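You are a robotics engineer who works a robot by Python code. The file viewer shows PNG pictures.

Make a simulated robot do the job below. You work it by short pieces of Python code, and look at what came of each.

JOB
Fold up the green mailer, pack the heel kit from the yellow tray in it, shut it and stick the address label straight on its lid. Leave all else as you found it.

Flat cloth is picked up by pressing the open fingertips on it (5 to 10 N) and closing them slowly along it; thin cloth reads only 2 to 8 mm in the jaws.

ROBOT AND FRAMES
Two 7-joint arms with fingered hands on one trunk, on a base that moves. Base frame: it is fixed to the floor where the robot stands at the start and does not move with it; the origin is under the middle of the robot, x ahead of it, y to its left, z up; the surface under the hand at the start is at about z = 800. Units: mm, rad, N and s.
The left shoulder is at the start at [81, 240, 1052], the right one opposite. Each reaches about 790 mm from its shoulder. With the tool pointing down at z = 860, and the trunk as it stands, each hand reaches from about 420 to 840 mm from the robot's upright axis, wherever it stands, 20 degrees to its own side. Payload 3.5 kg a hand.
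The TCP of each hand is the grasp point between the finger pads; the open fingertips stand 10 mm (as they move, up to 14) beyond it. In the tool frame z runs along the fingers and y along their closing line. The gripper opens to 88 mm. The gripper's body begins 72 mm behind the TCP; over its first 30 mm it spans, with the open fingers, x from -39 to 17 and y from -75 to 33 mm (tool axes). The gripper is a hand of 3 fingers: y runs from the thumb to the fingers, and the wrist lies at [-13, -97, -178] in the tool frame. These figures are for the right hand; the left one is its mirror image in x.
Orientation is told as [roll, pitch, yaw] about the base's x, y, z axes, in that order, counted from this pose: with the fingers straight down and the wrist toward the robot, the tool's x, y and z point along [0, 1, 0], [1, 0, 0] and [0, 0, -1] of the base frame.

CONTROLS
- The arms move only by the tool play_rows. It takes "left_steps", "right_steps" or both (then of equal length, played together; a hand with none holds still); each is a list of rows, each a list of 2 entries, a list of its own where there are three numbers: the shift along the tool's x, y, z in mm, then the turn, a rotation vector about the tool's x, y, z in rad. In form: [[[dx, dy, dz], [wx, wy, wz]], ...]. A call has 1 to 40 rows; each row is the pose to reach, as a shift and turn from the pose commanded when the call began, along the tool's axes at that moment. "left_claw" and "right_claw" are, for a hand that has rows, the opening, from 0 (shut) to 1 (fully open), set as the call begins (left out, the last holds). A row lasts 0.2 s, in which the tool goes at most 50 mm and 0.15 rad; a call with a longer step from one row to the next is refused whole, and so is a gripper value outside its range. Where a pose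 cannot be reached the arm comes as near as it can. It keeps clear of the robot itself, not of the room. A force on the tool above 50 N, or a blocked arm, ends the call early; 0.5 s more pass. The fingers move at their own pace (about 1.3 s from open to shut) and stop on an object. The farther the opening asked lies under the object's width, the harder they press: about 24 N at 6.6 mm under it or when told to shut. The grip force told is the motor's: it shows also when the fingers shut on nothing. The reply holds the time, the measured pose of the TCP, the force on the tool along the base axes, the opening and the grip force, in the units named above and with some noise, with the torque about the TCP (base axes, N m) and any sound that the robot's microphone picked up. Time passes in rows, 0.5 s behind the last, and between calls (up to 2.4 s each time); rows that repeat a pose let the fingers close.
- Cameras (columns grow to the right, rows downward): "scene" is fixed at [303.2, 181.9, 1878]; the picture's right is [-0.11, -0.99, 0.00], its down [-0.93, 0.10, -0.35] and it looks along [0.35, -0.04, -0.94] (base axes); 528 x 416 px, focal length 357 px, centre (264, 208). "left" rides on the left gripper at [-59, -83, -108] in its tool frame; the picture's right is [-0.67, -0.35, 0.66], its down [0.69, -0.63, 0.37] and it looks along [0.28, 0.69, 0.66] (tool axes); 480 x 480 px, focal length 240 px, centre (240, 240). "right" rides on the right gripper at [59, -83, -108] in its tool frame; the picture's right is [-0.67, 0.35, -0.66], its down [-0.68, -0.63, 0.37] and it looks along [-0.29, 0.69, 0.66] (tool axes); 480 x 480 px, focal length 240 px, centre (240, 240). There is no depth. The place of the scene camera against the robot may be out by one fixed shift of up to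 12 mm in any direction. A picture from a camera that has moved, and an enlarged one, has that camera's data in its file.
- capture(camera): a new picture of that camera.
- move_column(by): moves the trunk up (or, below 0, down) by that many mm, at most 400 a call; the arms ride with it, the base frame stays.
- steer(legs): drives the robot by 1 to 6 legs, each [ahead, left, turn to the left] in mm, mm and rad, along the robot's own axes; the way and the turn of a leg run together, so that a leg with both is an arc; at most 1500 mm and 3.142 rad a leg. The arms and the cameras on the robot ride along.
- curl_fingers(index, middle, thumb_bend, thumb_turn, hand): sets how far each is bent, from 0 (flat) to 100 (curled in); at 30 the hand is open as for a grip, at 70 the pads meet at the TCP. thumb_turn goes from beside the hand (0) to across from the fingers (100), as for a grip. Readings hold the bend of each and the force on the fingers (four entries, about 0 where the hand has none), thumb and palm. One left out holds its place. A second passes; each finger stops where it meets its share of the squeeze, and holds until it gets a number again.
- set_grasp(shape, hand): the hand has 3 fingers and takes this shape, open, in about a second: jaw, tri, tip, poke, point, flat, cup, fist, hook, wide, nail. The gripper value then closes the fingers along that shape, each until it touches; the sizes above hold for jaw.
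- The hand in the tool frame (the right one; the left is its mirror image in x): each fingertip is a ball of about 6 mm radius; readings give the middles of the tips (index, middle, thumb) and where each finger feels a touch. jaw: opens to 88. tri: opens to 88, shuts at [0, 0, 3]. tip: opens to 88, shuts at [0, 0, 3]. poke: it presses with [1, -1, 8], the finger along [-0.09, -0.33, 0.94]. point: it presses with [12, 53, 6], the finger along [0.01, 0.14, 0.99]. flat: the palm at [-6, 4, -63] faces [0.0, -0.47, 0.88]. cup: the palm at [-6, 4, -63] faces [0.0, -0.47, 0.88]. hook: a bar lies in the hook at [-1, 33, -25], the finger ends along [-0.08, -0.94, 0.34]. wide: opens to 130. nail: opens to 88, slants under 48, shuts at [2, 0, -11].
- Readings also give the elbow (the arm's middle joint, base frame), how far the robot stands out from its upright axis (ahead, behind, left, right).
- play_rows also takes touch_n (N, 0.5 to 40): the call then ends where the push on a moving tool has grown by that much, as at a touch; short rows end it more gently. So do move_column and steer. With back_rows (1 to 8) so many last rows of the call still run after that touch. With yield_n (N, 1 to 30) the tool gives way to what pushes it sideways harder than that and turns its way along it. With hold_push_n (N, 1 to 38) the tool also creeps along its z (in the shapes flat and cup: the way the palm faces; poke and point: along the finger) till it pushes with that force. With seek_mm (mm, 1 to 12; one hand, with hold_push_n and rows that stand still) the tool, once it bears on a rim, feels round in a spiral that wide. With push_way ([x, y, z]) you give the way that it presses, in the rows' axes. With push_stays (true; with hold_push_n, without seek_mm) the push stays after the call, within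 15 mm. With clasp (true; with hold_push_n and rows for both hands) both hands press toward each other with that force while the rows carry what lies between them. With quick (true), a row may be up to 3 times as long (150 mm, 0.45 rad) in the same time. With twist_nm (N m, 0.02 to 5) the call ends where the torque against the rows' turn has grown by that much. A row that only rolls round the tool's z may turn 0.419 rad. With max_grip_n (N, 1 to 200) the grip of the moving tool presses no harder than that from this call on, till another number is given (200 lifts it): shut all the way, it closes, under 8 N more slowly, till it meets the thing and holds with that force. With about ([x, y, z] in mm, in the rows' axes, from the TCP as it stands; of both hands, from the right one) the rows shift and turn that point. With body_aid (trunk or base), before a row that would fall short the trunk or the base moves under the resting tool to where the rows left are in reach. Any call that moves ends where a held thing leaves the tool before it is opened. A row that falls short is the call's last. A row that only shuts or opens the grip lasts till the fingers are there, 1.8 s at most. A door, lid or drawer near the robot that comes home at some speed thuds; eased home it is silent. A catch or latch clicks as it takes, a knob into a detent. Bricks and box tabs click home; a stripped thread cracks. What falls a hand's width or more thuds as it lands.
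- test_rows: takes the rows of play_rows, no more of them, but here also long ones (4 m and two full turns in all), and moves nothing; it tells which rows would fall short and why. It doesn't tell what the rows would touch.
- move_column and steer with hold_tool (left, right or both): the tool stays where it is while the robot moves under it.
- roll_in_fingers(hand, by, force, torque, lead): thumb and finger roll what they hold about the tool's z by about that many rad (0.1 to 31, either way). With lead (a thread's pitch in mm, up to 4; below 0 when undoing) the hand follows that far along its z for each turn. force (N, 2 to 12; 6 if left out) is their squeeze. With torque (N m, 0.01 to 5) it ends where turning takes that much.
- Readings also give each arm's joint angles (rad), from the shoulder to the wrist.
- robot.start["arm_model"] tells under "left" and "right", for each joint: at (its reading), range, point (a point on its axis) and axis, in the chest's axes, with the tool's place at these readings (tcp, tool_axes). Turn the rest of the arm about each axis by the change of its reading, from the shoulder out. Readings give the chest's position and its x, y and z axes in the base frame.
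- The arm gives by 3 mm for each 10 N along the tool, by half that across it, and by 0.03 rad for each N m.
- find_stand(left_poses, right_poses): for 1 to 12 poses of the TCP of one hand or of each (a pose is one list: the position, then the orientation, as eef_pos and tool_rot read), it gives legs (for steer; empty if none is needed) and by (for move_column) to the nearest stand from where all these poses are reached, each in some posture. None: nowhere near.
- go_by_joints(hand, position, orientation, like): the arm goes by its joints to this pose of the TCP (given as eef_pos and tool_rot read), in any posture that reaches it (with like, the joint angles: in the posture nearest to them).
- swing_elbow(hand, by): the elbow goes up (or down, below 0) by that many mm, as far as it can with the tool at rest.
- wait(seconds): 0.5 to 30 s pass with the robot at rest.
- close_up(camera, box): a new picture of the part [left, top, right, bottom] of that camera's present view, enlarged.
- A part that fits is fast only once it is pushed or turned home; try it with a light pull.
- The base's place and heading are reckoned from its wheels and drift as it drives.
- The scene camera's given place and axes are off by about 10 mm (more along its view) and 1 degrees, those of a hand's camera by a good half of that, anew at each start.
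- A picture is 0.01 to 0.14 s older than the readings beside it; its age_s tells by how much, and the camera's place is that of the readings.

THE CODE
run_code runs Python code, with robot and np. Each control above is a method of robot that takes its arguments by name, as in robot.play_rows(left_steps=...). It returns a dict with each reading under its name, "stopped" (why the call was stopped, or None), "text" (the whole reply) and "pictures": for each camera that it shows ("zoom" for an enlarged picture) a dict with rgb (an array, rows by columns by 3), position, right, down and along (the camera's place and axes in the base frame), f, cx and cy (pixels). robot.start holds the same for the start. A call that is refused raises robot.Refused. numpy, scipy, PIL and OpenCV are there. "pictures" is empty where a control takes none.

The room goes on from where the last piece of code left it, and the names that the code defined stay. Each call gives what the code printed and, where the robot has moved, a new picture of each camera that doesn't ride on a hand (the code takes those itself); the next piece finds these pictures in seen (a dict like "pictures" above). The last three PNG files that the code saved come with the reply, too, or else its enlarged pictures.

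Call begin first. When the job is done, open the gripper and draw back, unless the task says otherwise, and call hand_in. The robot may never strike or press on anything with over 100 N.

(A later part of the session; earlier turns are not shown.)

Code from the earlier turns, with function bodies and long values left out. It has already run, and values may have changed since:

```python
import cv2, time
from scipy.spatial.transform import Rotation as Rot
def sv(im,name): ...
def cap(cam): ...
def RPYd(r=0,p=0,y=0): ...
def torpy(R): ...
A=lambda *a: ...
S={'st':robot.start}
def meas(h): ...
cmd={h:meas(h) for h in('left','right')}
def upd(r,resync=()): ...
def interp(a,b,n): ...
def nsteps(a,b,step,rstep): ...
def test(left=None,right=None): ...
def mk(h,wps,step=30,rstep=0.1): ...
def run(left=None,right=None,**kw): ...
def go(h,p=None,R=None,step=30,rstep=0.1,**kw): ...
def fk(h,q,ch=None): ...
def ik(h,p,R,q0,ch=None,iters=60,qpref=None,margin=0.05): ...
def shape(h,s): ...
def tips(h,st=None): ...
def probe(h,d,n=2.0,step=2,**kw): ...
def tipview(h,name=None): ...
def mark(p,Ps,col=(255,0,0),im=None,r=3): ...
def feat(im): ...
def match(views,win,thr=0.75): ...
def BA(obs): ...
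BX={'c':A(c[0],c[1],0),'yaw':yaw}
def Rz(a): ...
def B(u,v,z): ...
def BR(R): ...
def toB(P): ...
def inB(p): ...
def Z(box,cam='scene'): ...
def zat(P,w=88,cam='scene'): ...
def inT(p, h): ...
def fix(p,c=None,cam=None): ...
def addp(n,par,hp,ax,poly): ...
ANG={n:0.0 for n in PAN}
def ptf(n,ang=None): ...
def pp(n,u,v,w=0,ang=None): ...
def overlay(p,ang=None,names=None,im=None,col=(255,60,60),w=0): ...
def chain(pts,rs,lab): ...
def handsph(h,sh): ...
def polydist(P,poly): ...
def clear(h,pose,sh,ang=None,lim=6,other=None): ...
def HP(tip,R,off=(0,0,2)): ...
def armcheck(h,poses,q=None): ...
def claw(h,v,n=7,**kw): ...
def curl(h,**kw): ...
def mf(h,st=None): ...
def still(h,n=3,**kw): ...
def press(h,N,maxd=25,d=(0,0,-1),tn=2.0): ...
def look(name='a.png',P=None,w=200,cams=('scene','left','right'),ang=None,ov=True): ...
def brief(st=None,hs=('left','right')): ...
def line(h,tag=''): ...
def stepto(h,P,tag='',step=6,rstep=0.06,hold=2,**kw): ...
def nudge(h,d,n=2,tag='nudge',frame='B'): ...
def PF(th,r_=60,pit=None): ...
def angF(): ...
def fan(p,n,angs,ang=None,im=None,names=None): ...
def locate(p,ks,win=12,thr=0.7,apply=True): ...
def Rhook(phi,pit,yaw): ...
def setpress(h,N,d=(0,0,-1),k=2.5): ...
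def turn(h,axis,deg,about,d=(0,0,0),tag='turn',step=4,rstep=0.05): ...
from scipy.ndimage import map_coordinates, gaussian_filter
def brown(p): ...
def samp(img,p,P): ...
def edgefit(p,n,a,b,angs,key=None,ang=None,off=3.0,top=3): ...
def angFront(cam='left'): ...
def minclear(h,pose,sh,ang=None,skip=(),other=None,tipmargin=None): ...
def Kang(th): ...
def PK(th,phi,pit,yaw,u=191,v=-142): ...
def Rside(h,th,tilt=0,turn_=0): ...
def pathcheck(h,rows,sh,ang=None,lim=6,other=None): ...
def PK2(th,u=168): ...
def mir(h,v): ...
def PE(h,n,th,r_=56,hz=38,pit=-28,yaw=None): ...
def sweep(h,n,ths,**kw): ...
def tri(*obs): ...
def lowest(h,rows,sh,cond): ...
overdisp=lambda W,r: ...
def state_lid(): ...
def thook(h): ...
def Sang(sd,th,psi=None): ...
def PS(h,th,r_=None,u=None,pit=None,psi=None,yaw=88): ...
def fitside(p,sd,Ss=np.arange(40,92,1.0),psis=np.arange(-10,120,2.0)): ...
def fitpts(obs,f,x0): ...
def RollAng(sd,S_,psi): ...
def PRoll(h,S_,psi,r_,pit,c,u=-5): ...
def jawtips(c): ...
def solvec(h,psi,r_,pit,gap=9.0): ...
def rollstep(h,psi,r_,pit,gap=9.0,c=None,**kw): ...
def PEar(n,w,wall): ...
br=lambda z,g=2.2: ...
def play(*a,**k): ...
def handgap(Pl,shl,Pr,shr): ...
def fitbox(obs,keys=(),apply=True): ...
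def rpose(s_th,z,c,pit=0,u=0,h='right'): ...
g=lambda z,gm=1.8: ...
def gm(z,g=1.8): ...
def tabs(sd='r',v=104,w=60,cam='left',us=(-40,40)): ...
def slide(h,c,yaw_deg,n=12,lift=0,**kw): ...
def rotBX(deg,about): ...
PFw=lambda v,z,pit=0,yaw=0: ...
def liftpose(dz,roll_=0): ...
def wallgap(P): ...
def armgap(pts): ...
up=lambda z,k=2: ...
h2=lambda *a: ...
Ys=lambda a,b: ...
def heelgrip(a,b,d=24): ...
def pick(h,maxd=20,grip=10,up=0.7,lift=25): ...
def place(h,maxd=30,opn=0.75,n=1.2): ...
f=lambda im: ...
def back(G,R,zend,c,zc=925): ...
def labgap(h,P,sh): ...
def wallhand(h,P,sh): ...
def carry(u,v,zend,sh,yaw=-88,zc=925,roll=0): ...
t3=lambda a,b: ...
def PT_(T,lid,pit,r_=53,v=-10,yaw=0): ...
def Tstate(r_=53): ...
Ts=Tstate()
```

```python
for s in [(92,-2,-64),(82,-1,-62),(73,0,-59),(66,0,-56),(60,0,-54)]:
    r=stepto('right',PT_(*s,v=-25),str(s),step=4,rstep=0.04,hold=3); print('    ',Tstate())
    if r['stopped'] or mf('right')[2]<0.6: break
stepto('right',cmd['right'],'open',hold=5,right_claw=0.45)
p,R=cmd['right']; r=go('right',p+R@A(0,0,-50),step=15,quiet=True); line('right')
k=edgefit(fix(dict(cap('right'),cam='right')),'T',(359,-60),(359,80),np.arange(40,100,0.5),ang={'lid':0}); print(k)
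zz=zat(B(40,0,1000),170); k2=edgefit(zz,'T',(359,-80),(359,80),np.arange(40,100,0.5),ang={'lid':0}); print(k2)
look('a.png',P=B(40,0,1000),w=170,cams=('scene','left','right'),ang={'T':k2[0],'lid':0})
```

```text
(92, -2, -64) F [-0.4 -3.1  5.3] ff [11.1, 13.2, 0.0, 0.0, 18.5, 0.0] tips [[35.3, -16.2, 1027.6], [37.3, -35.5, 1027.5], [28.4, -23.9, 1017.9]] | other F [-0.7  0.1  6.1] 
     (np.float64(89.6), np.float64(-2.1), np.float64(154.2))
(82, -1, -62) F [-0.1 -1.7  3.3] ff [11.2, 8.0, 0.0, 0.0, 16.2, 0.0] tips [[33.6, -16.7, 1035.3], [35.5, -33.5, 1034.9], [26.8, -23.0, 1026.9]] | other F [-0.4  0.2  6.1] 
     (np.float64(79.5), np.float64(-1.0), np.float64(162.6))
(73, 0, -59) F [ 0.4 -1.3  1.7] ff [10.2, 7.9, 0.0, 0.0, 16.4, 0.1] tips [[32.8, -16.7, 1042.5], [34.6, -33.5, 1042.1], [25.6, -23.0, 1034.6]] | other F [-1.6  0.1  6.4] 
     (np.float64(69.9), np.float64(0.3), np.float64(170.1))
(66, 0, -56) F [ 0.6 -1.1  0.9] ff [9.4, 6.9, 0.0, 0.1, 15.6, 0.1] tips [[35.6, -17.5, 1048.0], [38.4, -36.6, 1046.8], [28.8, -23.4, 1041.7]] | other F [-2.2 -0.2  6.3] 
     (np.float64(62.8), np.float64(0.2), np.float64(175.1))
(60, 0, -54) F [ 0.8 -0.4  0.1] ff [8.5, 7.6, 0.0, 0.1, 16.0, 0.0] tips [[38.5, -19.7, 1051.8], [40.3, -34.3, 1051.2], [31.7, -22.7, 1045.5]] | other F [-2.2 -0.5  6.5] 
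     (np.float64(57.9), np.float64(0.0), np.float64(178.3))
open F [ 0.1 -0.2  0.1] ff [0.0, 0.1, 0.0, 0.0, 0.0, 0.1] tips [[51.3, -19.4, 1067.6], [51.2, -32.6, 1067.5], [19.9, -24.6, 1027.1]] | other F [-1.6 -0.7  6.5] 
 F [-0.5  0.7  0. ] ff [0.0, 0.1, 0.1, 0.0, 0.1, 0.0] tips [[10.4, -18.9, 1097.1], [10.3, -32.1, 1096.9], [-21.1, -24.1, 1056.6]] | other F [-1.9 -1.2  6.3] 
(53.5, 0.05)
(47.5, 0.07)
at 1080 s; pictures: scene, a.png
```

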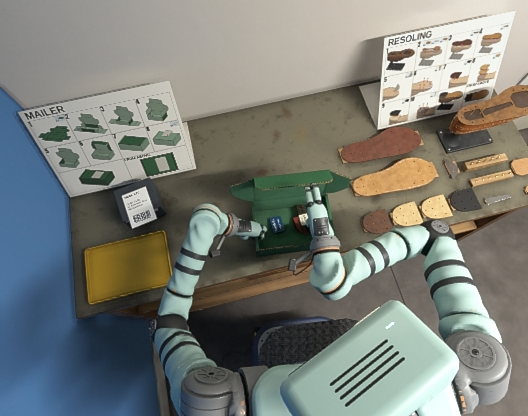

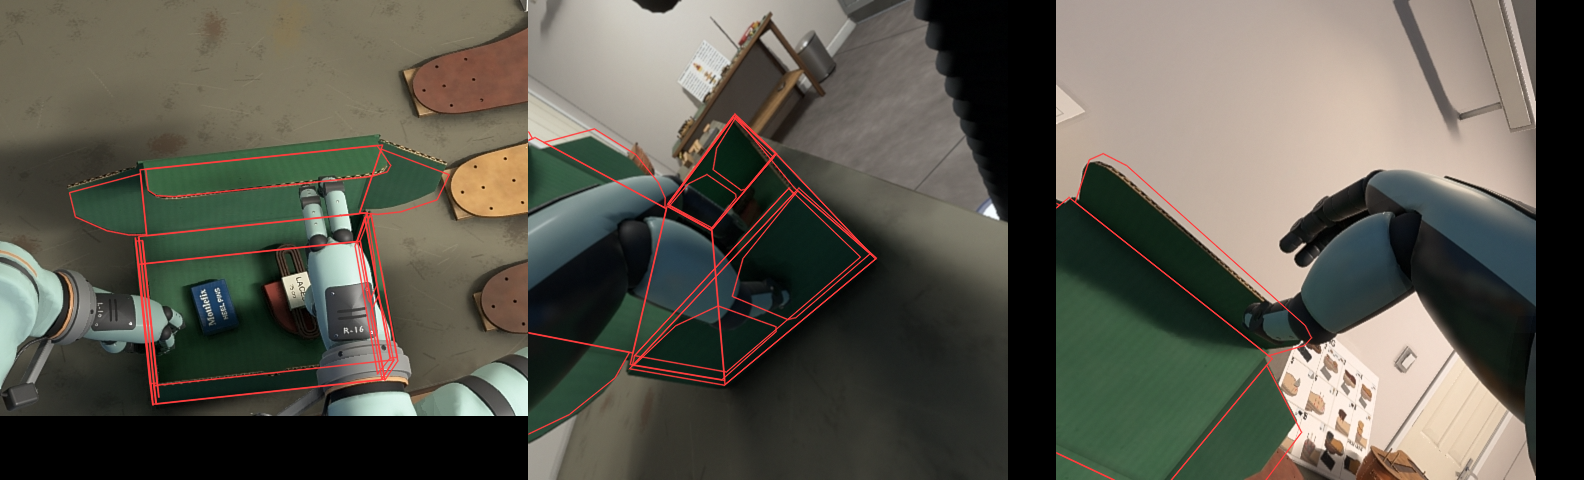

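```python
def fit2(ps,edges,grid,keys,base=None):
    imgs=[brown(p) for p in ps]; t=np.linspace(0,1,40)[:,None]; best=[]
    import itertools
    for xs in itertools.product(*grid):
        a={**(base or {}),**dict(zip(keys,xs))}; s=0
        for n,ea,eb in edges:
            R,tt=ptf(n,a); L=A(*ea,0)+(A(*eb,0)-A(*ea,0))*t
            for img,p in zip(imgs,ps):
                s0_,o0=samp(img,p,L@R.T+tt); s1,o1=samp(img,p,(L+A(0,0,3))@R.T+tt); s2,o2=samp(img,p,(L-A(0,0,3))@R.T+tt)
                ok=o0&o1&o2; s+=np.clip((s0_-np.maximum(s1,s2))[ok],-0.02,0.1).sum()/40
        best.append((s,xs))
    best.sort(reverse=True); return [(round(float(s),3),tuple(round(float(x),1) for x in xs)) for s,xs in best[:3]]
pr_=fix(dict(cap('right'),cam='right')); zz=zat(B(40,0,1000),150)
f1=fit2([zz,pr_],[('T',(359,-20),(359,80)),('dl',(284,106),(263,167))],[np.arange(-8,3,0.5),np.arange(50,70,1.)],('lid','T')); print(f1)
ANG['lid'],ANG['T']=f1[0][1]
print(fit2([zz],[('dr',(284,-106),(263,-167))],[np.arange(5,30,1.)],('dr',)))
def PD(h,phi,lid,hy,dn,s_=88,d_=50):
    # pinch on a dust flap; hy: hand heading (0 = pointing inward along v, 90 = pointing toward +u); dn: tilt downward
    sg=1 if h=='left' else -1; n='d'+h[0]
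    z=A(np.sin(np.radians(hy)),-sg*np.cos(np.radians(hy)),0); y=A(np.cos(np.radians(hy)),sg*np.sin(np.radians(hy)),0)
    z=z*np.cos(np.radians(dn))+A(0,0,-np.sin(np.radians(dn)))
    R=BR(np.stack([np.cross(y,z),y,z],1))
    return HP(pp(n,147.3+s_,sg*(104.8+d_),0,{n:phi,'lid':lid}),R,(0,-0.5,2.5))
seqD=[(15,-3,15,25),(35,0,28,25),(60,0,45,25),(80,2,58,25),(93,5,64,25),(93,25,64,25),(92,45,64,25)]
for s in seqD:
    a={'dl':s[0],'dr':s[0],'lid':s[1]}; L,R_=PD('left',*s),PD('right',*s)
    print(s,np.round(toB(R_[0])),[c for c in clear('right',R_,'shut',a,lim=6) if not c.startswith('dr')],handgap(L,'shut',R_,'shut'))
for h in ('right','left'):
    P=[PD(h,*s) for s in seqD]; qq,e,er,pts=ik(h,*P[0],A(1.0,0.6,-0.6,1.6,1.5,-1.2,1.5),qpref=A(1.0,0.6,-0.6,1.6,1.5,-1.2,1.5)); print(h); armcheck(h,P,q=qq)
```

```text
[(0.177, (-3.0, 57.0)), (0.128, (-3.5, 58.0)), (0.12, (-2.5, 56.0))]
[(0.018, (14.0,)), (0.014, (15.0,)), (0.01, (13.0,))]
(15, -3, 15, 25) [  70. -155.  965.] [] (np.float64(290.7), np.str_('ix_tip'), np.str_('ix_tip'))
(35, 0, 28, 25) [  49. -148.  965.] [] (np.float64(276.1), np.str_('ix_tip'), np.str_('ix_tip'))
(60, 0, 45, 25) [  34. -132.  965.] [] (np.float64(202.6), np.str_('cam'), np.str_('cam'))
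(80, 2, 58, 25) [  24. -115.  963.] [] (np.float64(116.3), np.str_('cam'), np.str_('cam'))
(93, 5, 64, 25) [  19. -104.  961.] [] (np.float64(69.9), np.str_('cam'), np.str_('cam'))
(93, 25, 64, 25) [  -7. -104.  937.] [] (np.float64(69.9), np.str_('cam'), np.str_('cam'))
(92, 45, 64, 25) [ -23. -104.  905.] [] (np.float64(71.6), np.str_('cam'), np.str_('cam'))
right
  q [ 0.39  0.62 -0.23  1.94  1.05 -0.88  1.44] e 0.0 0.00 el [ 310. -350.  935.] wr [ 594. -195. 1010.]
  q [ 0.27  0.41 -0.2   2.13  0.64 -1.08  1.74] e 0.0 0.00 el [ 276. -300.  896.] wr [ 551. -164. 1010.]
  q [ 0.19  0.1  -0.28  2.23  0.14 -1.27  1.94] e 0.0 0.00 el [ 246. -208.  869.] wr [ 517. -110. 1010.]
  q [ 0.14 -0.12 -0.39  2.19 -0.28 -1.32  2.09] e 0.0 0.00 el [ 226. -142.  870.] wr [ 501.  -62. 1009.]
  q [ 0.11 -0.21 -0.46  2.14 -0.48 -1.34  2.19] e 0.0 0.00 el [ 217. -114.  875.] wr [ 496.  -35. 1006.]
  q [ 0.   -0.16 -0.53  2.16 -0.55 -1.29  2.26] e 0.0 0.00 el [ 185. -128.  871.] wr [470. -35. 982.]
  q [-0.07 -0.1  -0.57  2.13 -0.63 -1.21  2.35] e 0.0 0.00 el [ 162. -143.  870.] wr [454. -36. 950.]
left
  q [ 0.36  0.69 -0.19  1.92  1.17 -0.84  1.34] e 0.0 0.00 el [302. 470. 946.] wr [ 595.  327. 1010.]
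  q [ 0.24  0.5  -0.14  2.12  0.74 -1.02  1.69] e 0.0 0.00 el [269. 426. 906.] wr [ 552.  296. 1010.]
  q [ 0.17  0.18 -0.21  2.25  0.25 -1.25  1.92] e 0.0 0.00 el [243. 335. 871.] wr [ 518.  243. 1010.]
  q [ 0.13 -0.05 -0.32  2.24 -0.17 -1.32  2.05] e 0.0 0.00 el [225. 264. 867.] wr [ 502.  195. 1009.]
  q [ 0.1  -0.15 -0.39  2.2  -0.38 -1.33  2.14] e 0.0 0.00 el [216. 234. 870.] wr [ 496.  168. 1006.]
  q [-0.01 -0.11 -0.46  2.23 -0.45 -1.27  2.2 ] e 0.0 0.00 el [182. 247. 868.] wr [470. 168. 982.]
  q [-0.1  -0.05 -0.49  2.19 -0.54 -1.17  2.28] e 0.0 0.00 el [156. 261. 868.] wr [454. 169. 950.]
at 1080 s; pictures: 1463_zoom.png
```

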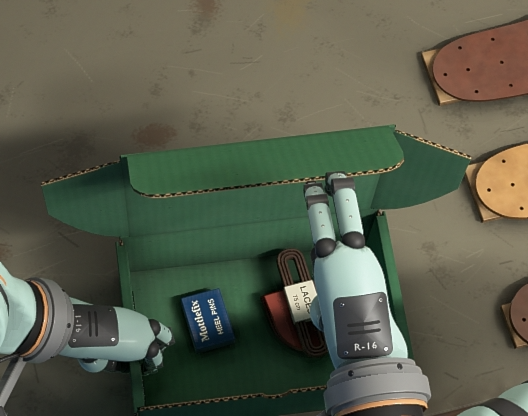

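```python
ANG['dr']=15; ANG['dl']=0.5
nudge('left',(0,0,3),n=1); stepto('left',cmd['left'],'open',hold=5,left_claw=0.35)
r=go('left',cmd['left'][0]+A(0,0,70),step=20,quiet=True)
PL0=PD('left',0.5,-3,12,25); PR0=PD('right',15,-3,18,25)
off=lambda P,d:(P[0]+P[1]@A(0,0,-d),P[1])
L=mk('left',[(B(-25,200,950),BR(RPYd(0,-15,-80))),off(PL0,55)],step=20,rstep=0.08)
Rr_=mk('right',[(B(-25,-130,1075),BR(RPYd(0,-45,20))),(B(10,-215,1020),Rot.from_matrix([BR(RPYd(0,-45,20)),PR0[1]]).mean().as_matrix()),off(PR0,55)],step=20,rstep=0.08)
pathcheck('left',L,0.35,lim=8); pathcheck('right',Rr_,0.35,lim=8)
print(len(L),len(Rr_)); print(test(left=L[:40])['text'][:200]); print(test(right=Rr_[:40])['text'][:200])
armcheck('left',L[::5]+[L[-1]]); armcheck('right',Rr_[::5]+[Rr_[-1]])
```

```text
nudge F [ 0.2 -1.  -0.5] ff [13.1, 8.0, 0.1, 0.0, 20.4, 0.0] tips [[-28.8, 107.6, 843.1], [-13.0, 106.0, 843.6], [-23.3, 122.5, 841.8]] | other F [-0.1  0.1 -0.2] 
open F [-0.1 -0.1 -0.1] ff [0.0, 0.1, 0.0, 0.0, 0.0, 0.1] tips [[-29.5, 90.8, 846.3], [-15.6, 92.6, 845.6], [-25.2, 135.7, 839.0]] | other F [ 0. -0. -0.] 
 path left 28 rows; close: [] ... 
 path right 22 rows; close: [] ... 
28 22
every row is in reach
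left fingertips at the last pose, as now bent (base frame): [[714.0, 272.0, 990.0], [712.0, 277.0, 977.0], [670.0, 265.0, 985.0]]
right hand would fall short: row 5, 6, 7, 8, 9, 10, 11, 12, 13, 14, 15, 16 (row 5: joint 4 at its end (1 is at the shoulder); short by 17.0 mm and 0.052 rad; another posture of the arm reaches the las
  q [ 0.6   0.69 -0.27  1.82  2.06 -1.76 -0.28] e 0.0 0.00 el [369. 457. 974.] wr [ 603.  285. 1043.]
  q [ 0.48  0.81 -0.07  1.83  2.18 -1.7  -0.27] e 0.1 0.00 el [332. 495. 984.] wr [ 593.  367. 1061.]
  q [ 0.45  0.78 -0.02  1.76  2.14 -1.54 -0.09] e 0.1 0.00 el [326. 491. 975.] wr [ 604.  385. 1050.]
  q [ 0.41  0.75  0.01  1.75  2.04 -1.36  0.15] e 0.1 0.00 el [317. 487. 966.] wr [ 607.  395. 1040.]
  q [ 0.37  0.73  0.02  1.78  1.88 -1.16  0.46] e 0.1 0.00 el [306. 484. 959.] wr [ 606.  396. 1033.]
  q [ 0.35  0.73 -0.01  1.84  1.62 -0.99  0.9 ] e 0.0 0.00 el [300. 485. 956.] wr [ 603.  388. 1031.]
  q [ 0.35  0.73 -0.02  1.86  1.5  -0.96  1.12] e 0.0 0.00 el [300. 483. 955.] wr [ 603.  383. 1032.]
  q [ 1.18  0.59 -1.21  2.36  0.5  -2.38  2.26] e 0.0 0.00 el [ 482. -273. 1064.] wr [ 464.    4. 1109.]
  q [ 1.23  1.3  -1.27  2.46  0.33 -1.48  2.09] e 71.3 0.17 el [ 393. -430. 1177.] wr [ 512. -145. 1118.]
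  q [ 1.04  1.5  -1.2   2.46  0.13 -1.    2.36] e 11.3 0.02 el [ 336. -462. 1186.] wr [ 503. -193. 1095.]
  q [ 0.91  1.53 -1.13  2.3  -0.   -0.64  2.66] e 0.0 0.00 el [ 319. -470. 1179.] wr [ 530. -231. 1066.]
  q [ 0.86  1.42 -1.09  2.11  0.03 -0.42  2.85] e 0.0 0.00 el [ 335. -462. 1149.] wr [ 566. -237. 1039.]
  q [ 0.85  1.39 -1.08  2.08  0.04 -0.38  2.88] e 0.2 0.00 el [ 338. -460. 1143.] wr [ 572. -237. 1033.]
at 1084 s; pictures: scene
```

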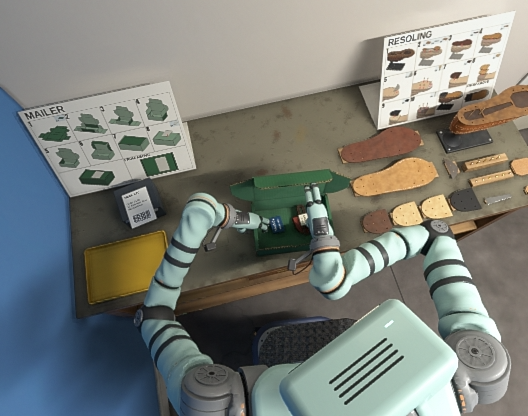

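```python
r=run(left=L+[L[-1]],quiet=True); line('left'); print(r['left_elbow'],r['left_joint angles'])
Pfar=(off(PR0,75)[0]+A(0,0,30),PR0[1])
qR=A(0.45,0.8,-0.15,1.9,1.4,-0.9,1.2); qq,e,er,pts=ik('right',*Pfar,qR,qpref=qR); print(qq,e,pts[3])
qa=np.array(S['st']['right_joint angles'])
for t in np.linspace(0,1,9):
    P,RR,pts,_=fk('right',qa+(qq-qa)*t); print(np.round(toB(P)),np.round(pts[3]),clear('right',(P,RR),0.45,lim=25))
```

```text
F [-0.   0.3  0.2] ff [0.0, 0.1, 0.0, 0.0, 0.0, 0.1] tips [[96.0, 205.1, 989.6], [93.1, 210.2, 976.8], [51.0, 198.1, 985.7]] | other F [ 0.2  0.  -0.1] 
[295.9, 471.8, 945.7] [0.342, 0.674, 0.024, 1.862, 1.504, -1.019, 1.105]
[ 0.32  0.78 -0.04  2.09  1.23 -1.    1.53] 0.021975801777986817 [ 289.46 -393.29  964.68]
[ -11.  -24. 1080.] [ 480. -243. 1049.] []
[   7.  -39. 1044.] [ 465. -263. 1029.] ['T:md 1.9']
[  17.  -53. 1013.] [ 446. -284. 1011.] ['T:md -6.0']
[ 23. -68. 991.] [ 425. -304.  996.] ['T:ix -2.1']
[ 27. -86. 979.] [ 401. -324.  983.] ['lid:md 21.5', 'T:ix 2.6', 'dr:md 17.8']
[  32. -107.  977.] [ 375. -343.  974.] ['lid:ix_tip 22.9', 'dr:md 4.2']
[  37. -136.  985.] [ 348. -361.  967.] ['dr:md -5.6']
[  44. -173. 1002.] [ 319. -378.  964.] ['dr:ix_tip 10.0']
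[  49. -220. 1026.] [ 289. -393.  965.] []
at 1091 s; pictures: scene
```

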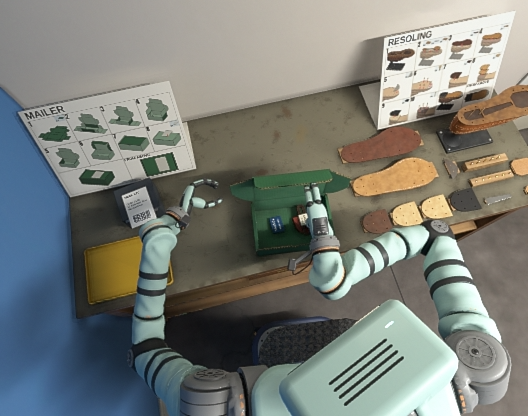

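```python
W=[(B(10,-50,1125),BR(RPYd(0,-40,15))),(B(50,-150,1125),BR(RPYd(-10,-25,50))),(B(70,-230,1060),Rot.from_matrix([BR(RPYd(-10,-25,50)),PR0[1]]).mean().as_matrix()),(off(PR0,70)[0]+A(0,0,10),PR0[1]),off(PR0,55)]
Rr_=mk('right',W,step=22,rstep=0.09); pathcheck('right',Rr_,0.45,lim=12); print(len(Rr_),test(right=Rr_[:40])['text'][:300]); armcheck('right',Rr_[::4]+[Rr_[-1]])
print(np.degrees(torpy(PR0[1])))
```

```text
path right 30 rows; close: [] ... 
30 every row is in reach
right fingertips at the last pose, as now bent (base frame): [[700.0, -140.0, 991.0], [698.0, -146.0, 979.0], [650.0, -126.0, 987.0]]
  q [ 1.21  0.56 -1.16  2.32  0.58 -2.36  2.23] e 0.0 0.00 el [ 486. -263. 1073.] wr [ 472.   14. 1126.]
  q [ 1.4   0.97 -1.05  2.37  0.84 -1.67  1.89] e 0.0 0.00 el [ 465. -354. 1175.] wr [ 512.  -52. 1191.]
  q [ 1.42  1.31 -1.07  2.24  1.01 -0.9   1.19] e 0.1 0.00 el [ 400. -420. 1221.] wr [ 560. -130. 1210.]
  q [ 1.43  1.45 -1.18  2.1   1.34 -0.55  0.73] e 0.0 0.00 el [ 369. -439. 1235.] wr [ 591. -188. 1201.]
  q [ 1.28  1.51 -1.17  2.04  1.31 -0.35  0.88] e 0.1 0.00 el [ 347. -454. 1220.] wr [ 599. -232. 1162.]
  q [ 1.09  1.52 -1.1   2.    1.19 -0.22  1.17] e 0.2 0.00 el [ 333. -462. 1200.] wr [ 600. -263. 1122.]
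  q [ 0.73  1.41 -0.76  2.04  0.91 -0.33  1.69] e 0.1 0.00 el [ 321. -467. 1143.] wr [ 585. -259. 1085.]
  q [ 0.49  1.25 -0.54  2.07  0.79 -0.46  2.02] e 0.0 0.00 el [ 302. -460. 1080.] wr [ 568. -250. 1049.]
  q [ 0.49  1.17 -0.55  2.05  0.74 -0.49  2.01] e 0.0 0.00 el [ 308. -450. 1059.] wr [ 572. -237. 1033.]
[ 65.     0.   -18.15]
at 1091 s; pictures: scene
```

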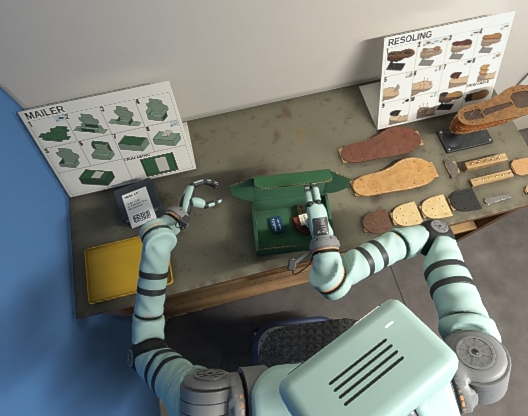

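```python
r=run(right=Rr_+[Rr_[-1]],right_claw=0.35,quiet=True); line('right'); print(r['right_elbow'],r['right_joint angles'])
if r['right_elbow'][2]>990:
    r=upd(robot.swing_elbow(hand='right',by=float(955-r['right_elbow'][2]))); print(r['right_elbow'],r['right_joint angles'])
r=still('right'); line('right')
look('a.png',P=B(40,0,960),w=190,cams=('scene','left','right'))
```

```text
F [ 0.2  0.  -0.8] ff [0.1, 0.0, 0.0, 0.0, 0.0, 0.1] tips [[78.2, -202.8, 989.7], [75.8, -210.0, 977.6], [35.4, -193.9, 986.5]] | other F [-0.2  0.6 -0.9] 
[304.9, -448.8, 1048.6] [0.45, 1.133, -0.487, 2.063, 0.812, -0.543, 1.941]
[285.8, -391.0, 962.2] [0.314, 0.784, -0.159, 2.049, 1.1, -0.864, 1.536]
 F [ 0.2  0.1 -0.2] ff [0.0, 0.0, 0.0, 0.0, 0.0, 0.0] tips [[78.2, -202.7, 989.7], [75.8, -209.9, 977.6], [35.4, -193.8, 986.5]] | other F [-0.   0.2 -0.1]
at 1099 s; pictures: scene, a.png
```

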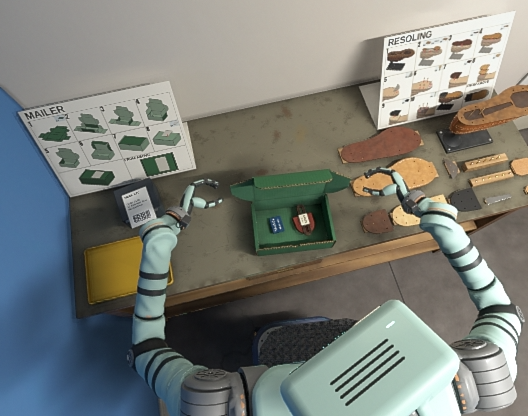

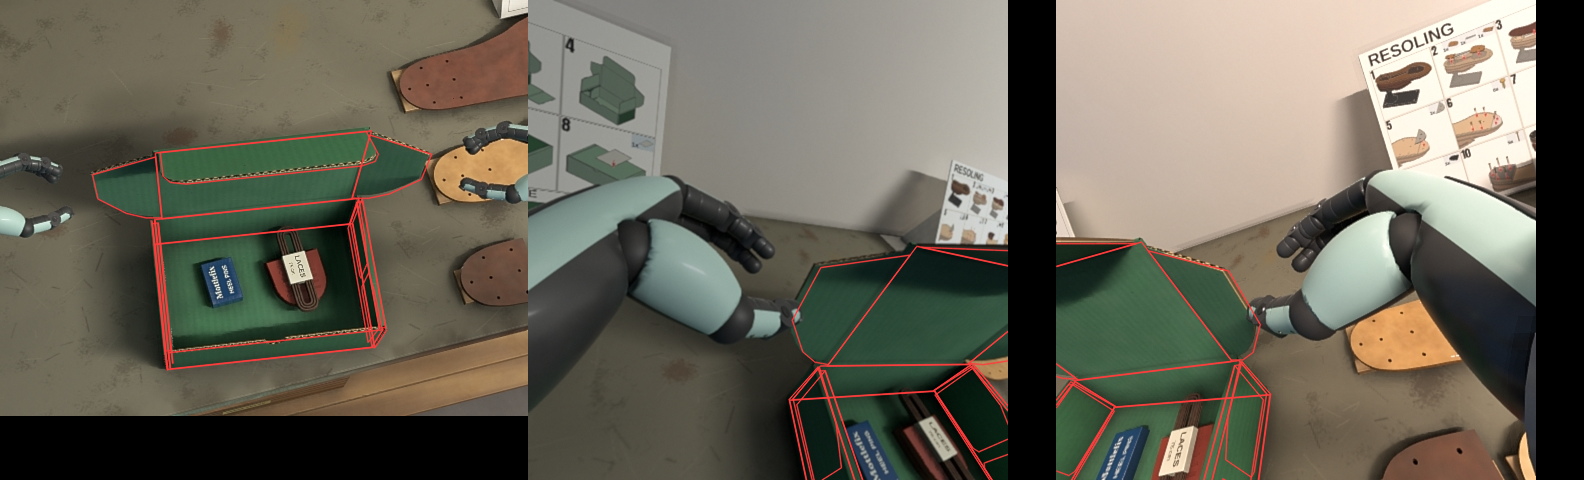

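```python
SD,DD=98,47
seqD=[(15,-3,20,25),(35,-2,33,25),(60,0,48,25),(80,2,58,25),(93,5,60,25),(93,20,60,25),(92,35,60,25),(91,50,60,25),(91,56,60,25)]
for s in seqD:
    a={'dl':s[0],'dr':s[0],'lid':s[1]}; L,R_=PD('left',*s,SD,DD),PD('right',*s,SD,DD)
    print(s,np.round(toB(R_[0])),[c for c in clear('right',R_,'shut',a,lim=10) if not c.startswith('dr')],handgap(L,'shut',R_,'shut')[0])
print('open',clear('right',R_,0.3,a,lim=10))
PL0=PD('left',0.5,-3,10,25,SD,DD); PR0=PD('right',16,-3,18,25,SD,DD)
L=mk('left',[off(PL0,30),PL0],step=12); Rr_=mk('right',[off(PR0,30),PR0],step=12)
r=run(left=L+[L[-1]]*2,right=Rr_+[Rr_[-1]]*2,quiet=True); line('left'); line('right')
r=play(left=[cmd['left']]*7,right=[cmd['right']]*7,left_claw=0.0,right_claw=0.0,max_grip_n=16,quiet=True); line('left'); line('right')
look('a.png',P=B(40,0,960),w=190,cams=('scene','left','right'))
```

```text
(15, -3, 20, 25) [  71. -152.  975.] [] 284.9
(35, -2, 33, 25) [  54. -145.  975.] [] 271.3
(60, 0, 48, 25) [  37. -130.  975.] [] 187.0
(80, 2, 58, 25) [  27. -115.  974.] [] 115.2
(93, 5, 60, 25) [  22. -104.  971.] [] 86.0
(93, 20, 60, 25) [  -1. -104.  954.] [] 86.0
(92, 35, 60, 25) [ -19. -105.  932.] [] 87.6
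(91, 50, 60, 25) [ -30. -106.  906.] [] 89.2
(91, 56, 60, 25) [ -33. -106.  895.] ['T:th 5.7', 'Sr:md 4.8', 'Rr:md_tip 2.8', 'Ir:md_tip 3.8'] 89.2
open ['T:th 4.5', 'dr:th 0.3', 'Sr:md_tip 3.8', 'Rr:md_tip 2.7', 'Ir:md_tip 6.6']
 F [ 0.  -0.2 -0.2] ff [0.1, 0.0, 0.0, 0.1, 0.1, 0.2] tips [[105.9, 154.4, 977.3], [103.0, 159.5, 964.6], [60.7, 148.5, 973.7]] | other F [-0.   0.1  0.1] 
 F [-0.1  0.1  0.1] ff [0.0, 0.0, 0.0, 0.0, 0.0, 0.1] tips [[93.4, -153.7, 978.4], [91.1, -160.9, 966.3], [50.7, -144.8, 975.0]] | other F [ 0.  -0.2 -0.2] 
 F [ 0.1 -0.6  0.5] ff [11.6, 4.1, 0.1, 0.1, 14.8, 0.0] tips [[88.2, 151.3, 974.8], [88.5, 156.4, 964.3], [76.8, 150.7, 972.4]] | other F [0.3 0.3 0. ] 
 F [0.3 0.3 0. ] ff [11.2, 4.1, 0.0, 0.0, 15.2, 0.1] tips [[74.6, -149.5, 978.5], [72.5, -154.3, 966.7], [64.6, -148.9, 975.3]] | other F [ 0.1 -0.6  0.5]
at 1104 s; pictures: scene, a.png
```

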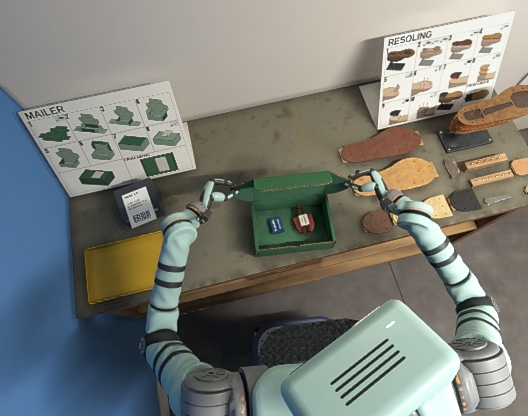

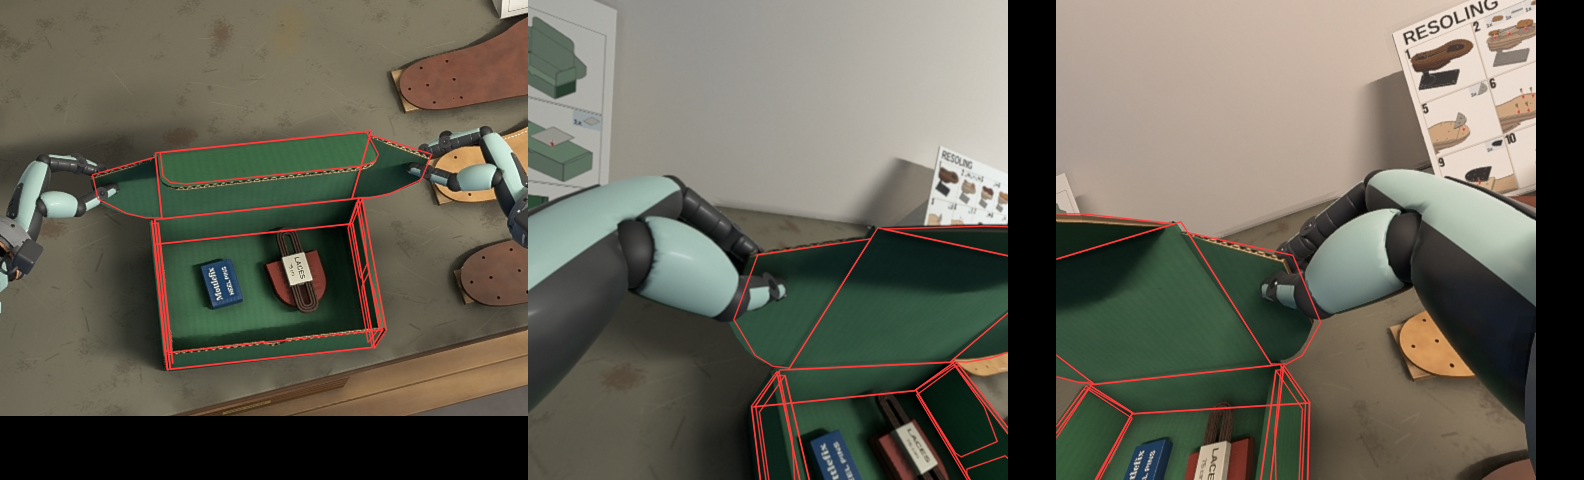

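```python
def dstep(pl,pr,lid,hl,hr,dn=25,step=4,hold=2):
    PL,PR=PD('left',pl,lid,hl,dn,SD,DD),PD('right',pr,lid,hr,dn,SD,DD)
    n=max(nsteps(cmd['left'],PL,step,0.05),nsteps(cmd['right'],PR,step,0.05))
    L=interp(cmd['left'],PL,n); R_=interp(cmd['right'],PR,n)
    r=run(left=L+[L[-1]]*hold,right=R_+[R_[-1]]*hold,quiet=True)
    c=lambda h:(lambda t:np.round(((t[0]+t[1])/2+t[2])/2,1))(toB(tips(h)))
    print((pl,pr,lid),'L',c('left'),np.round(mf('left'),1),'R',c('right'),np.round(mf('right'),1),r['stopped'] or '',r['left_elbow'],r['right_elbow'])
    return r
for s in [(15,20,-2,25,25),(30,32,-1,38,38),(45,45,0,46,46)]:
    r=dstep(*s)
    if r['stopped'] or np.linalg.norm(mf('left'))>14: break
look('a.png',P=B(40,0,960),w=190,cams=('scene','left','right'),ang={'dl':s[0],'dr':s[1],'lid':s[2]})
```

```text
(15, 20, -2) L [ 68.3 152.3 971.7] [0.8 2.9 1.2] R [  64.3 -147.7  973.6] [-0.5 -2.   1.9]  [289.3, 411.0, 904.8] [296.3, -327.9, 918.8]
(30, 32, -1) L [ 56.6 148.9 971.7] [-0.1  4.7 -0.4] R [  55.1 -144.5  972.3] [ 0.1 -3.8  1.8]  [266.3, 350.7, 877.5] [276.5, -267.8, 885.2]
(45, 45, 0) L [ 45.5 140.8 972. ] [-0.3  5.2  0.3] R [  43.6 -138.3  972.4] [-0.1 -4.5  1.5]  [256.1, 341.4, 873.5] [267.9, -236.5, 878.1]
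at 1109 s; pictures: scene, a.png
```

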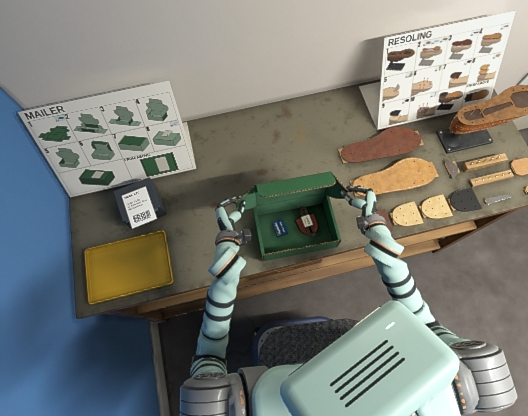

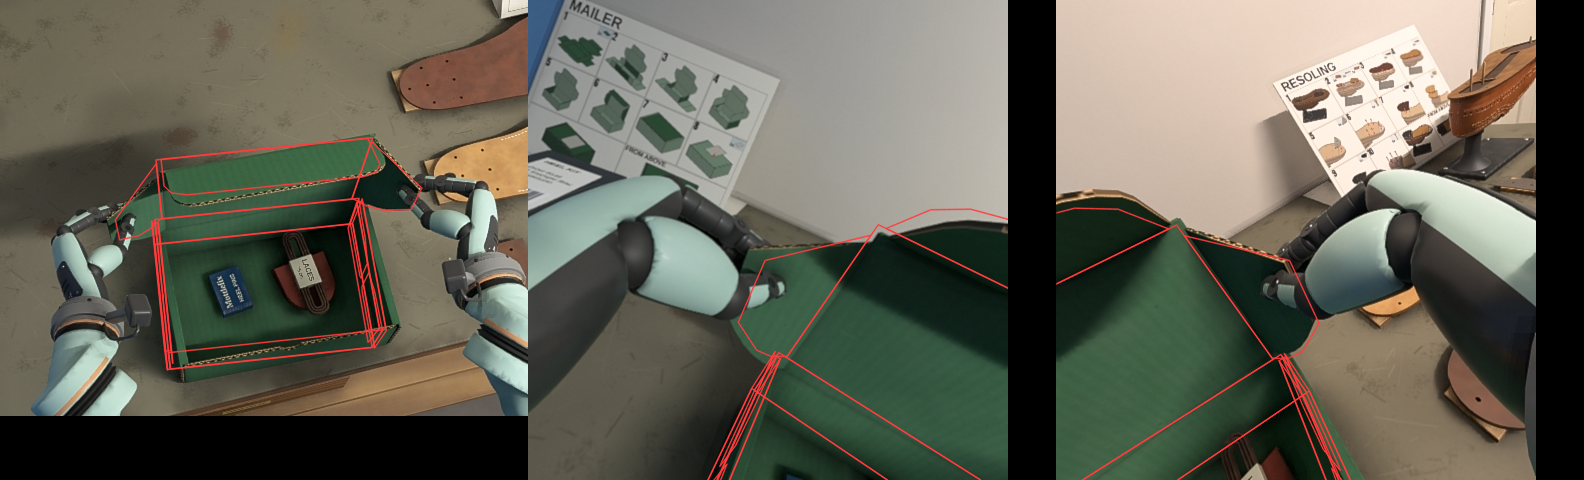

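```python
zz=Z([222,155,362,265]); S['zz']=zz
im=cv2.resize(gm(zz,1.3),None,fx=3,fy=3,interpolation=cv2.INTER_CUBIC); sv(im,'a.png')
```

```text
at 1109 s; pictures: a.png
```

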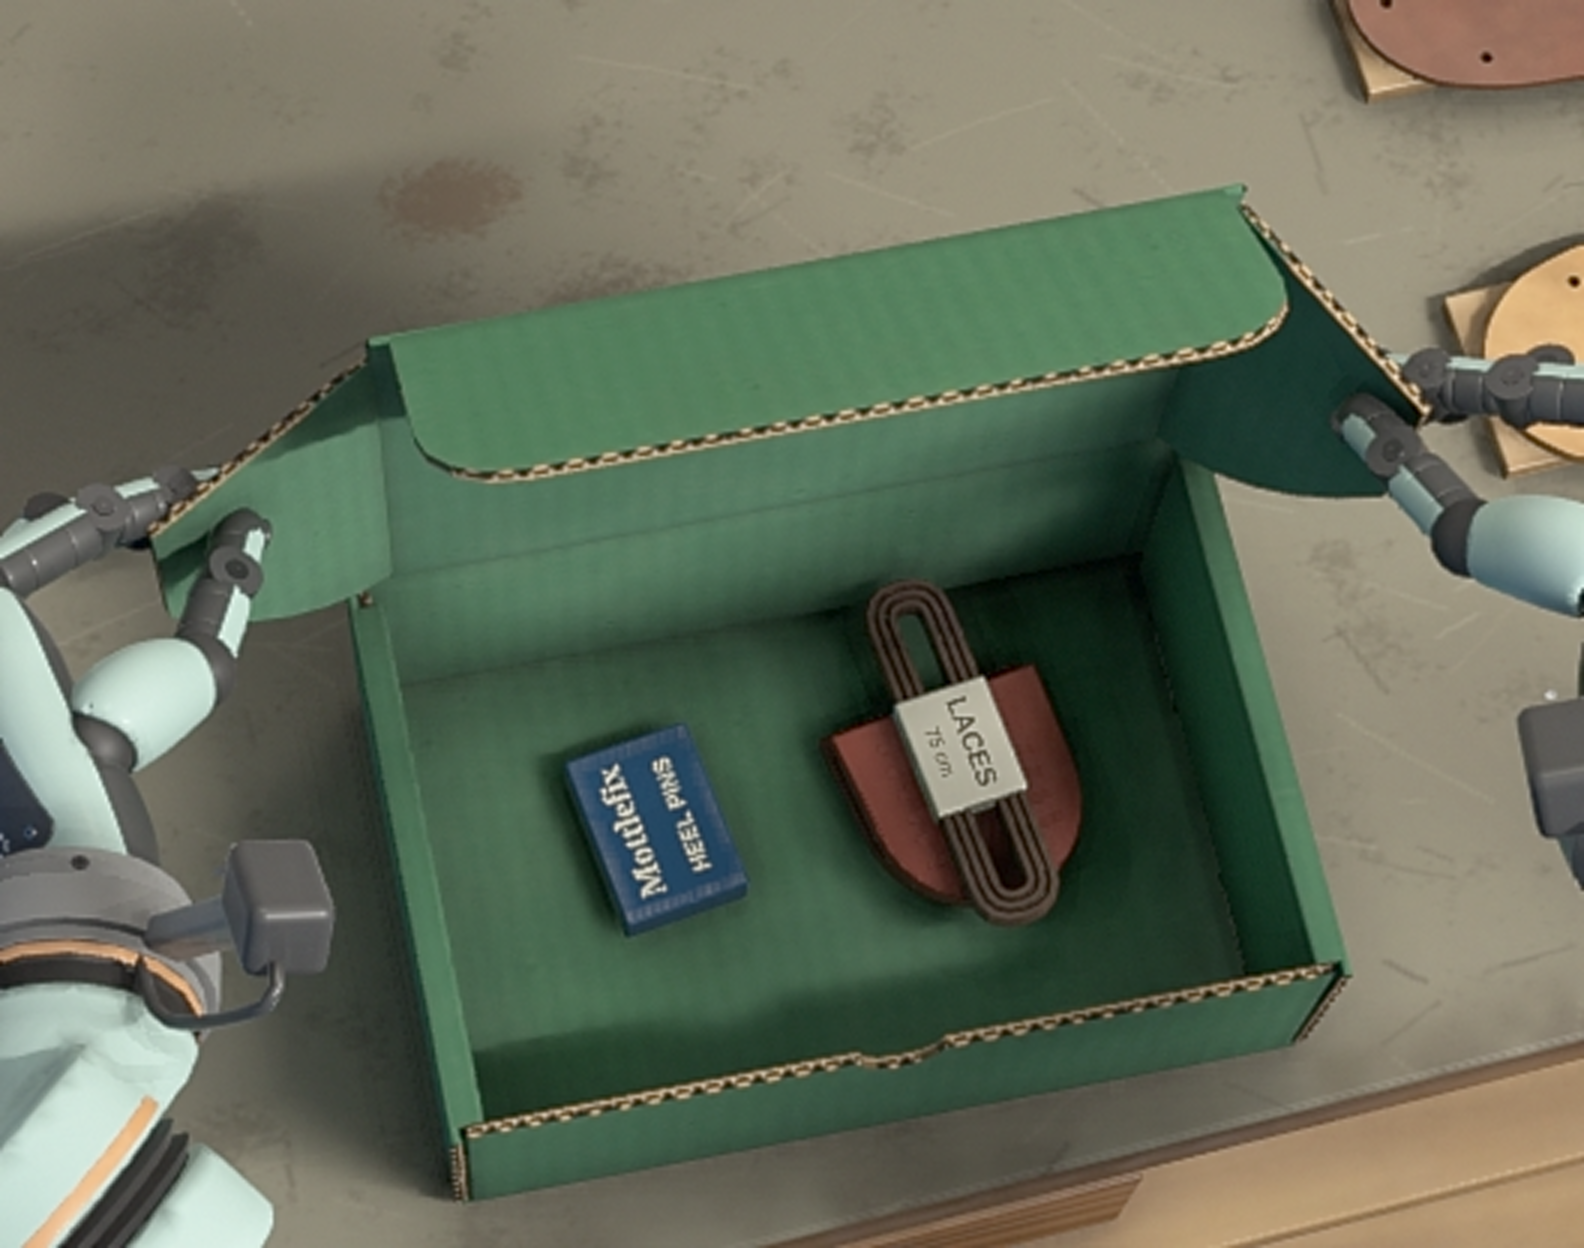

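```python
ANG.update(dl=35,dr=55,lid=0)
obs=[(zz,'F',-147.3,112.7,t3(462,1132)),(zz,'F',-147.3,-112.7,t3(1340,965)),(zz,'Sl',-75,189.3,t3(453,1143)),(zz,'Sl',-75,116,t3(461,1198)),(zz,'Sr',-75,-189.3,t3(1348,974)),(zz,'Sr',-75,-116,t3(1298,1038)),
(zz,'lid',291.7,104.8,t3(369,345)),(zz,'lid',291.7,-104.8,t3(1244,190)),(zz,'dl',262.5,168.5,t3(152,534)),(zz,'dr',262.5,-168.5,t3(1424,415))]
fitbox(obs,keys=('lid','dl','dr'))
EDG=[('F',(-147.3,20),(-147.3,110)),('F',(-147.3,-20),(-147.3,-110)),('Sl',(-75,120),(-75,187)),('Sr',(-75,-120),(-75,-187)),
('T',(359,-78),(359,0)),('T',(359,0),(359,78)),('dl',(283.5,107),(263,167)),('dr',(283.5,-107),(263,-167))]
def autofit(ps,keys,edges=EDG,span=6,apply=True,pose=True):
    from scipy.optimize import minimize
    maps=[]
    for p in ps:
        b=brown(p); k=p['f']/np.linalg.norm(B(0,0,880)-p['position'])  # px per mm
        maps.append([np.clip(gaussian_filter(b,s*k)-gaussian_filter(b,(s+4)*k),-0.01,0.08) for s in (2.5,0.8)])
    c0,y0=BX['c'].copy(),BX['yaw']; t=np.linspace(0,1,16)[:,None]
    def sc(x,lv,det=False):
        if pose: BX['c']=c0+Rz(y0)@A(x[0],x[1],0); BX['yaw']=y0+x[2]/120
        a={k:ANG[k]+x[3+i]*(0.5 if k in('lid','K') else 1) for i,k in enumerate(keys)}; o=[]
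        for n,ea,eb in edges:
            R,tt=ptf(n,a); L=(A(*ea,0)+(A(*eb,0)-A(*ea,0))*t)@R.T+tt; s=0
            for m,p in zip(maps,ps): v,ok=samp(m[lv],p,L); s+=v[ok].sum()/16
            o.append(s)
        return (np.round(np.array(o)*100,1),a) if det else -sum(o)
    rng=np.random.default_rng(0); best=None
    for i in range(8):
        x=np.zeros(3+len(keys)) if i==0 else rng.uniform(-span,span,3+len(keys))
        for lv in (0,1): x=minimize(sc,x,args=(lv,),method='Powell',bounds=[(v-span,v+span) for v in x],options=dict(xtol=0.05,ftol=1e-3,maxfev=500)).x
        s=sc(x,1)
        if best is None or s<best[0]: best=(s,x)
    d,a=sc(best[1],1,True); print('autofit d',np.round(best[1][:2],1),'deg',round(np.degrees(best[1][2]/120),2),{k:round(float(v),1) for k,v in a.items()},'edge scores',d)
    if apply: ANG.update(a)
    else: BX['c'],BX['yaw']=c0,y0
import time; t0=time.time()
autofit([zz],('lid','T','dl','dr'),apply=False); print(time.time()-t0)
def flapcoord(h):
    t=tips(h); c=((t[0]+t[1])/2+t[2])/2; R,tt=ptf('d'+h[0]); q=(c-tt)@R; return round(q[0]-147.3,1),round(abs(q[1])-104.8,1),round(q[2],1)
print(flapcoord('left'),flapcoord('right'),BX)
sv(cv2.resize(overlay(zz),None,fx=2,fy=2),'a.png')
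```

```text
fitbox d [-6.42 -9.28] deg 4.64 {'lid': np.float64(-0.5), 'dl': np.float64(23.0), 'dr': np.float64(56.6)} res mm [ 1.8 -0.3 -2.   0.8  1.1 -1.1  0.3  0.5 -0.4 -0.8 -0.6  1.1  0.3 -0.1 -0.2 -0.2 -0.3  0.2  0.1  0.1]
autofit d [-0.9 -0.3] deg -0.17 {'lid': -1.8, 'T': 60.2, 'dl': 24.5, 'dr': 56.8} edge scores [8.  7.6 6.8 5.9 8.  8.  7.  7.7]
14.721790075302124
(np.float64(96.6), np.float64(43.5), np.float64(-1.4)) (np.float64(96.1), np.float64(48.8), np.float64(-1.2)) {'c': array([612.1 ,  56.89,   0.  ]), 'yaw': np.float64(0.07842504585750132)}
at 1109 s; pictures: a.png
```

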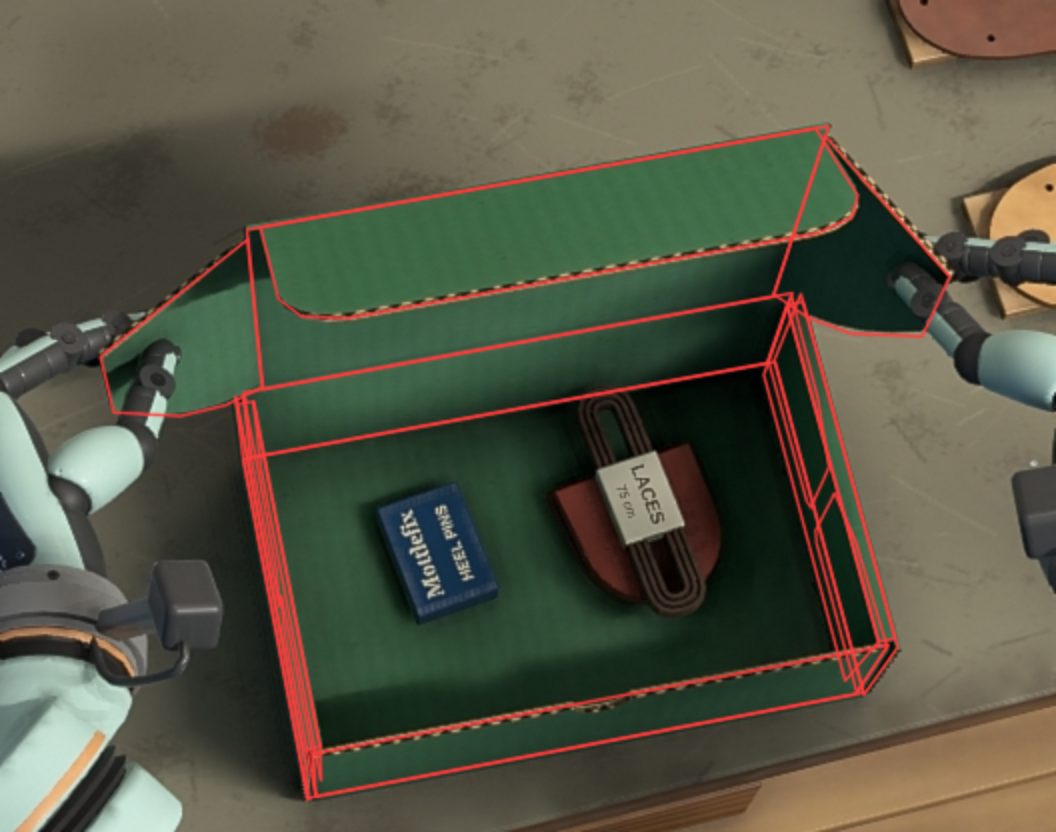

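```python
ANG.update(lid=-1.5,T=60,dl=24.5,dr=56.8)
GC={'left':(96.6,43.5),'right':(96.1,48.8)}
def dstep(pl,pr,lid,hl,hr,dz=0,dn=25,step=4,hold=2):
    PL,PR=PD('left',pl,lid,hl,dn,*GC['left']),PD('right',pr,lid,hr,dn,*GC['right'])
    PL=(PL[0]+A(0,0,dz),PL[1]); PR=(PR[0]+A(0,0,dz),PR[1])
    n=max(nsteps(cmd['left'],PL,step,0.05),nsteps(cmd['right'],PR,step,0.05))
    L=interp(cmd['left'],PL,n); R_=interp(cmd['right'],PR,n)
    r=run(left=L+[L[-1]]*hold,right=R_+[R_[-1]]*hold,quiet=True)
    c=lambda h:(lambda t:np.round(((t[0]+t[1])/2+t[2])/2,1))(toB(tips(h)))
    print((pl,pr,lid),'L',c('left'),np.round(mf('left'),1),'R',c('right'),np.round(mf('right'),1),r['stopped'] or '',r['left_elbow'],r['right_elbow'])
    return r
print(toB(cmd['left'][0]),toB(PD('left',24.5,-1.5,41,25,*GC['left'])[0]),toB(cmd['right'][0]),toB(PD('right',56.8,-1.5,50,25,*GC['right'])[0]))
r=dstep(27,57,-1.5,55,38,dz=-1.5)
r=dstep(42,58,-1.5,62,38,dz=-2)
r=dstep(58,60,-1,64,40,dz=-2)
zz=Z([222,155,362,265]); ANG.update(dl=55,dr=62)
autofit([zz],('lid','dl','dr'),span=8); print(flapcoord('left'),flapcoord('right'))
sv(cv2.resize(overlay(zz),None,fx=2,fy=2),'a.png')
```

```text
[ 62.49 144.66 974.77] [ 62.03 146.42 973.34] [  39.84 -134.36  974.77] [  38.93 -133.36  974.03]
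(27, 57, -1.5) L [ 60.6 144.  971.2] [-2.7  2.7  3.4] R [  36.5 -133.3  972.7] [ 0.7 -3.4  4.3]  [258.4, 312.9, 872.3] [277.5, -292.2, 894.8]
(42, 58, -1.5) L [ 50.6 138.7 970.1] [-1.5  3.6  2.5] R [  38.4 -131.6  972. ] [-0.5 -4.9  4.5]  [258.8, 303.7, 871.1] [277.0, -289.3, 894.7]
(58, 60, -1) L [ 42.3 128.4 970.6] [-0.4  3.4 -0.3] R [  35.1 -128.7  972.1] [-0.  -4.6  4.4]  [255.1, 288.3, 868.0] [273.5, -285.3, 889.8]
autofit d [1.1 0.6] deg -0.27 {'lid': 0.4, 'dl': 59.7, 'dr': 60.9} edge scores [5.7 7.9 0.1 6.  8.  8.  6.1 7.7]
(np.float64(95.0), np.float64(44.0), np.float64(-1.2)) (np.float64(96.3), np.float64(49.8), np.float64(-0.2))
at 1113 s; pictures: scene, a.png
```

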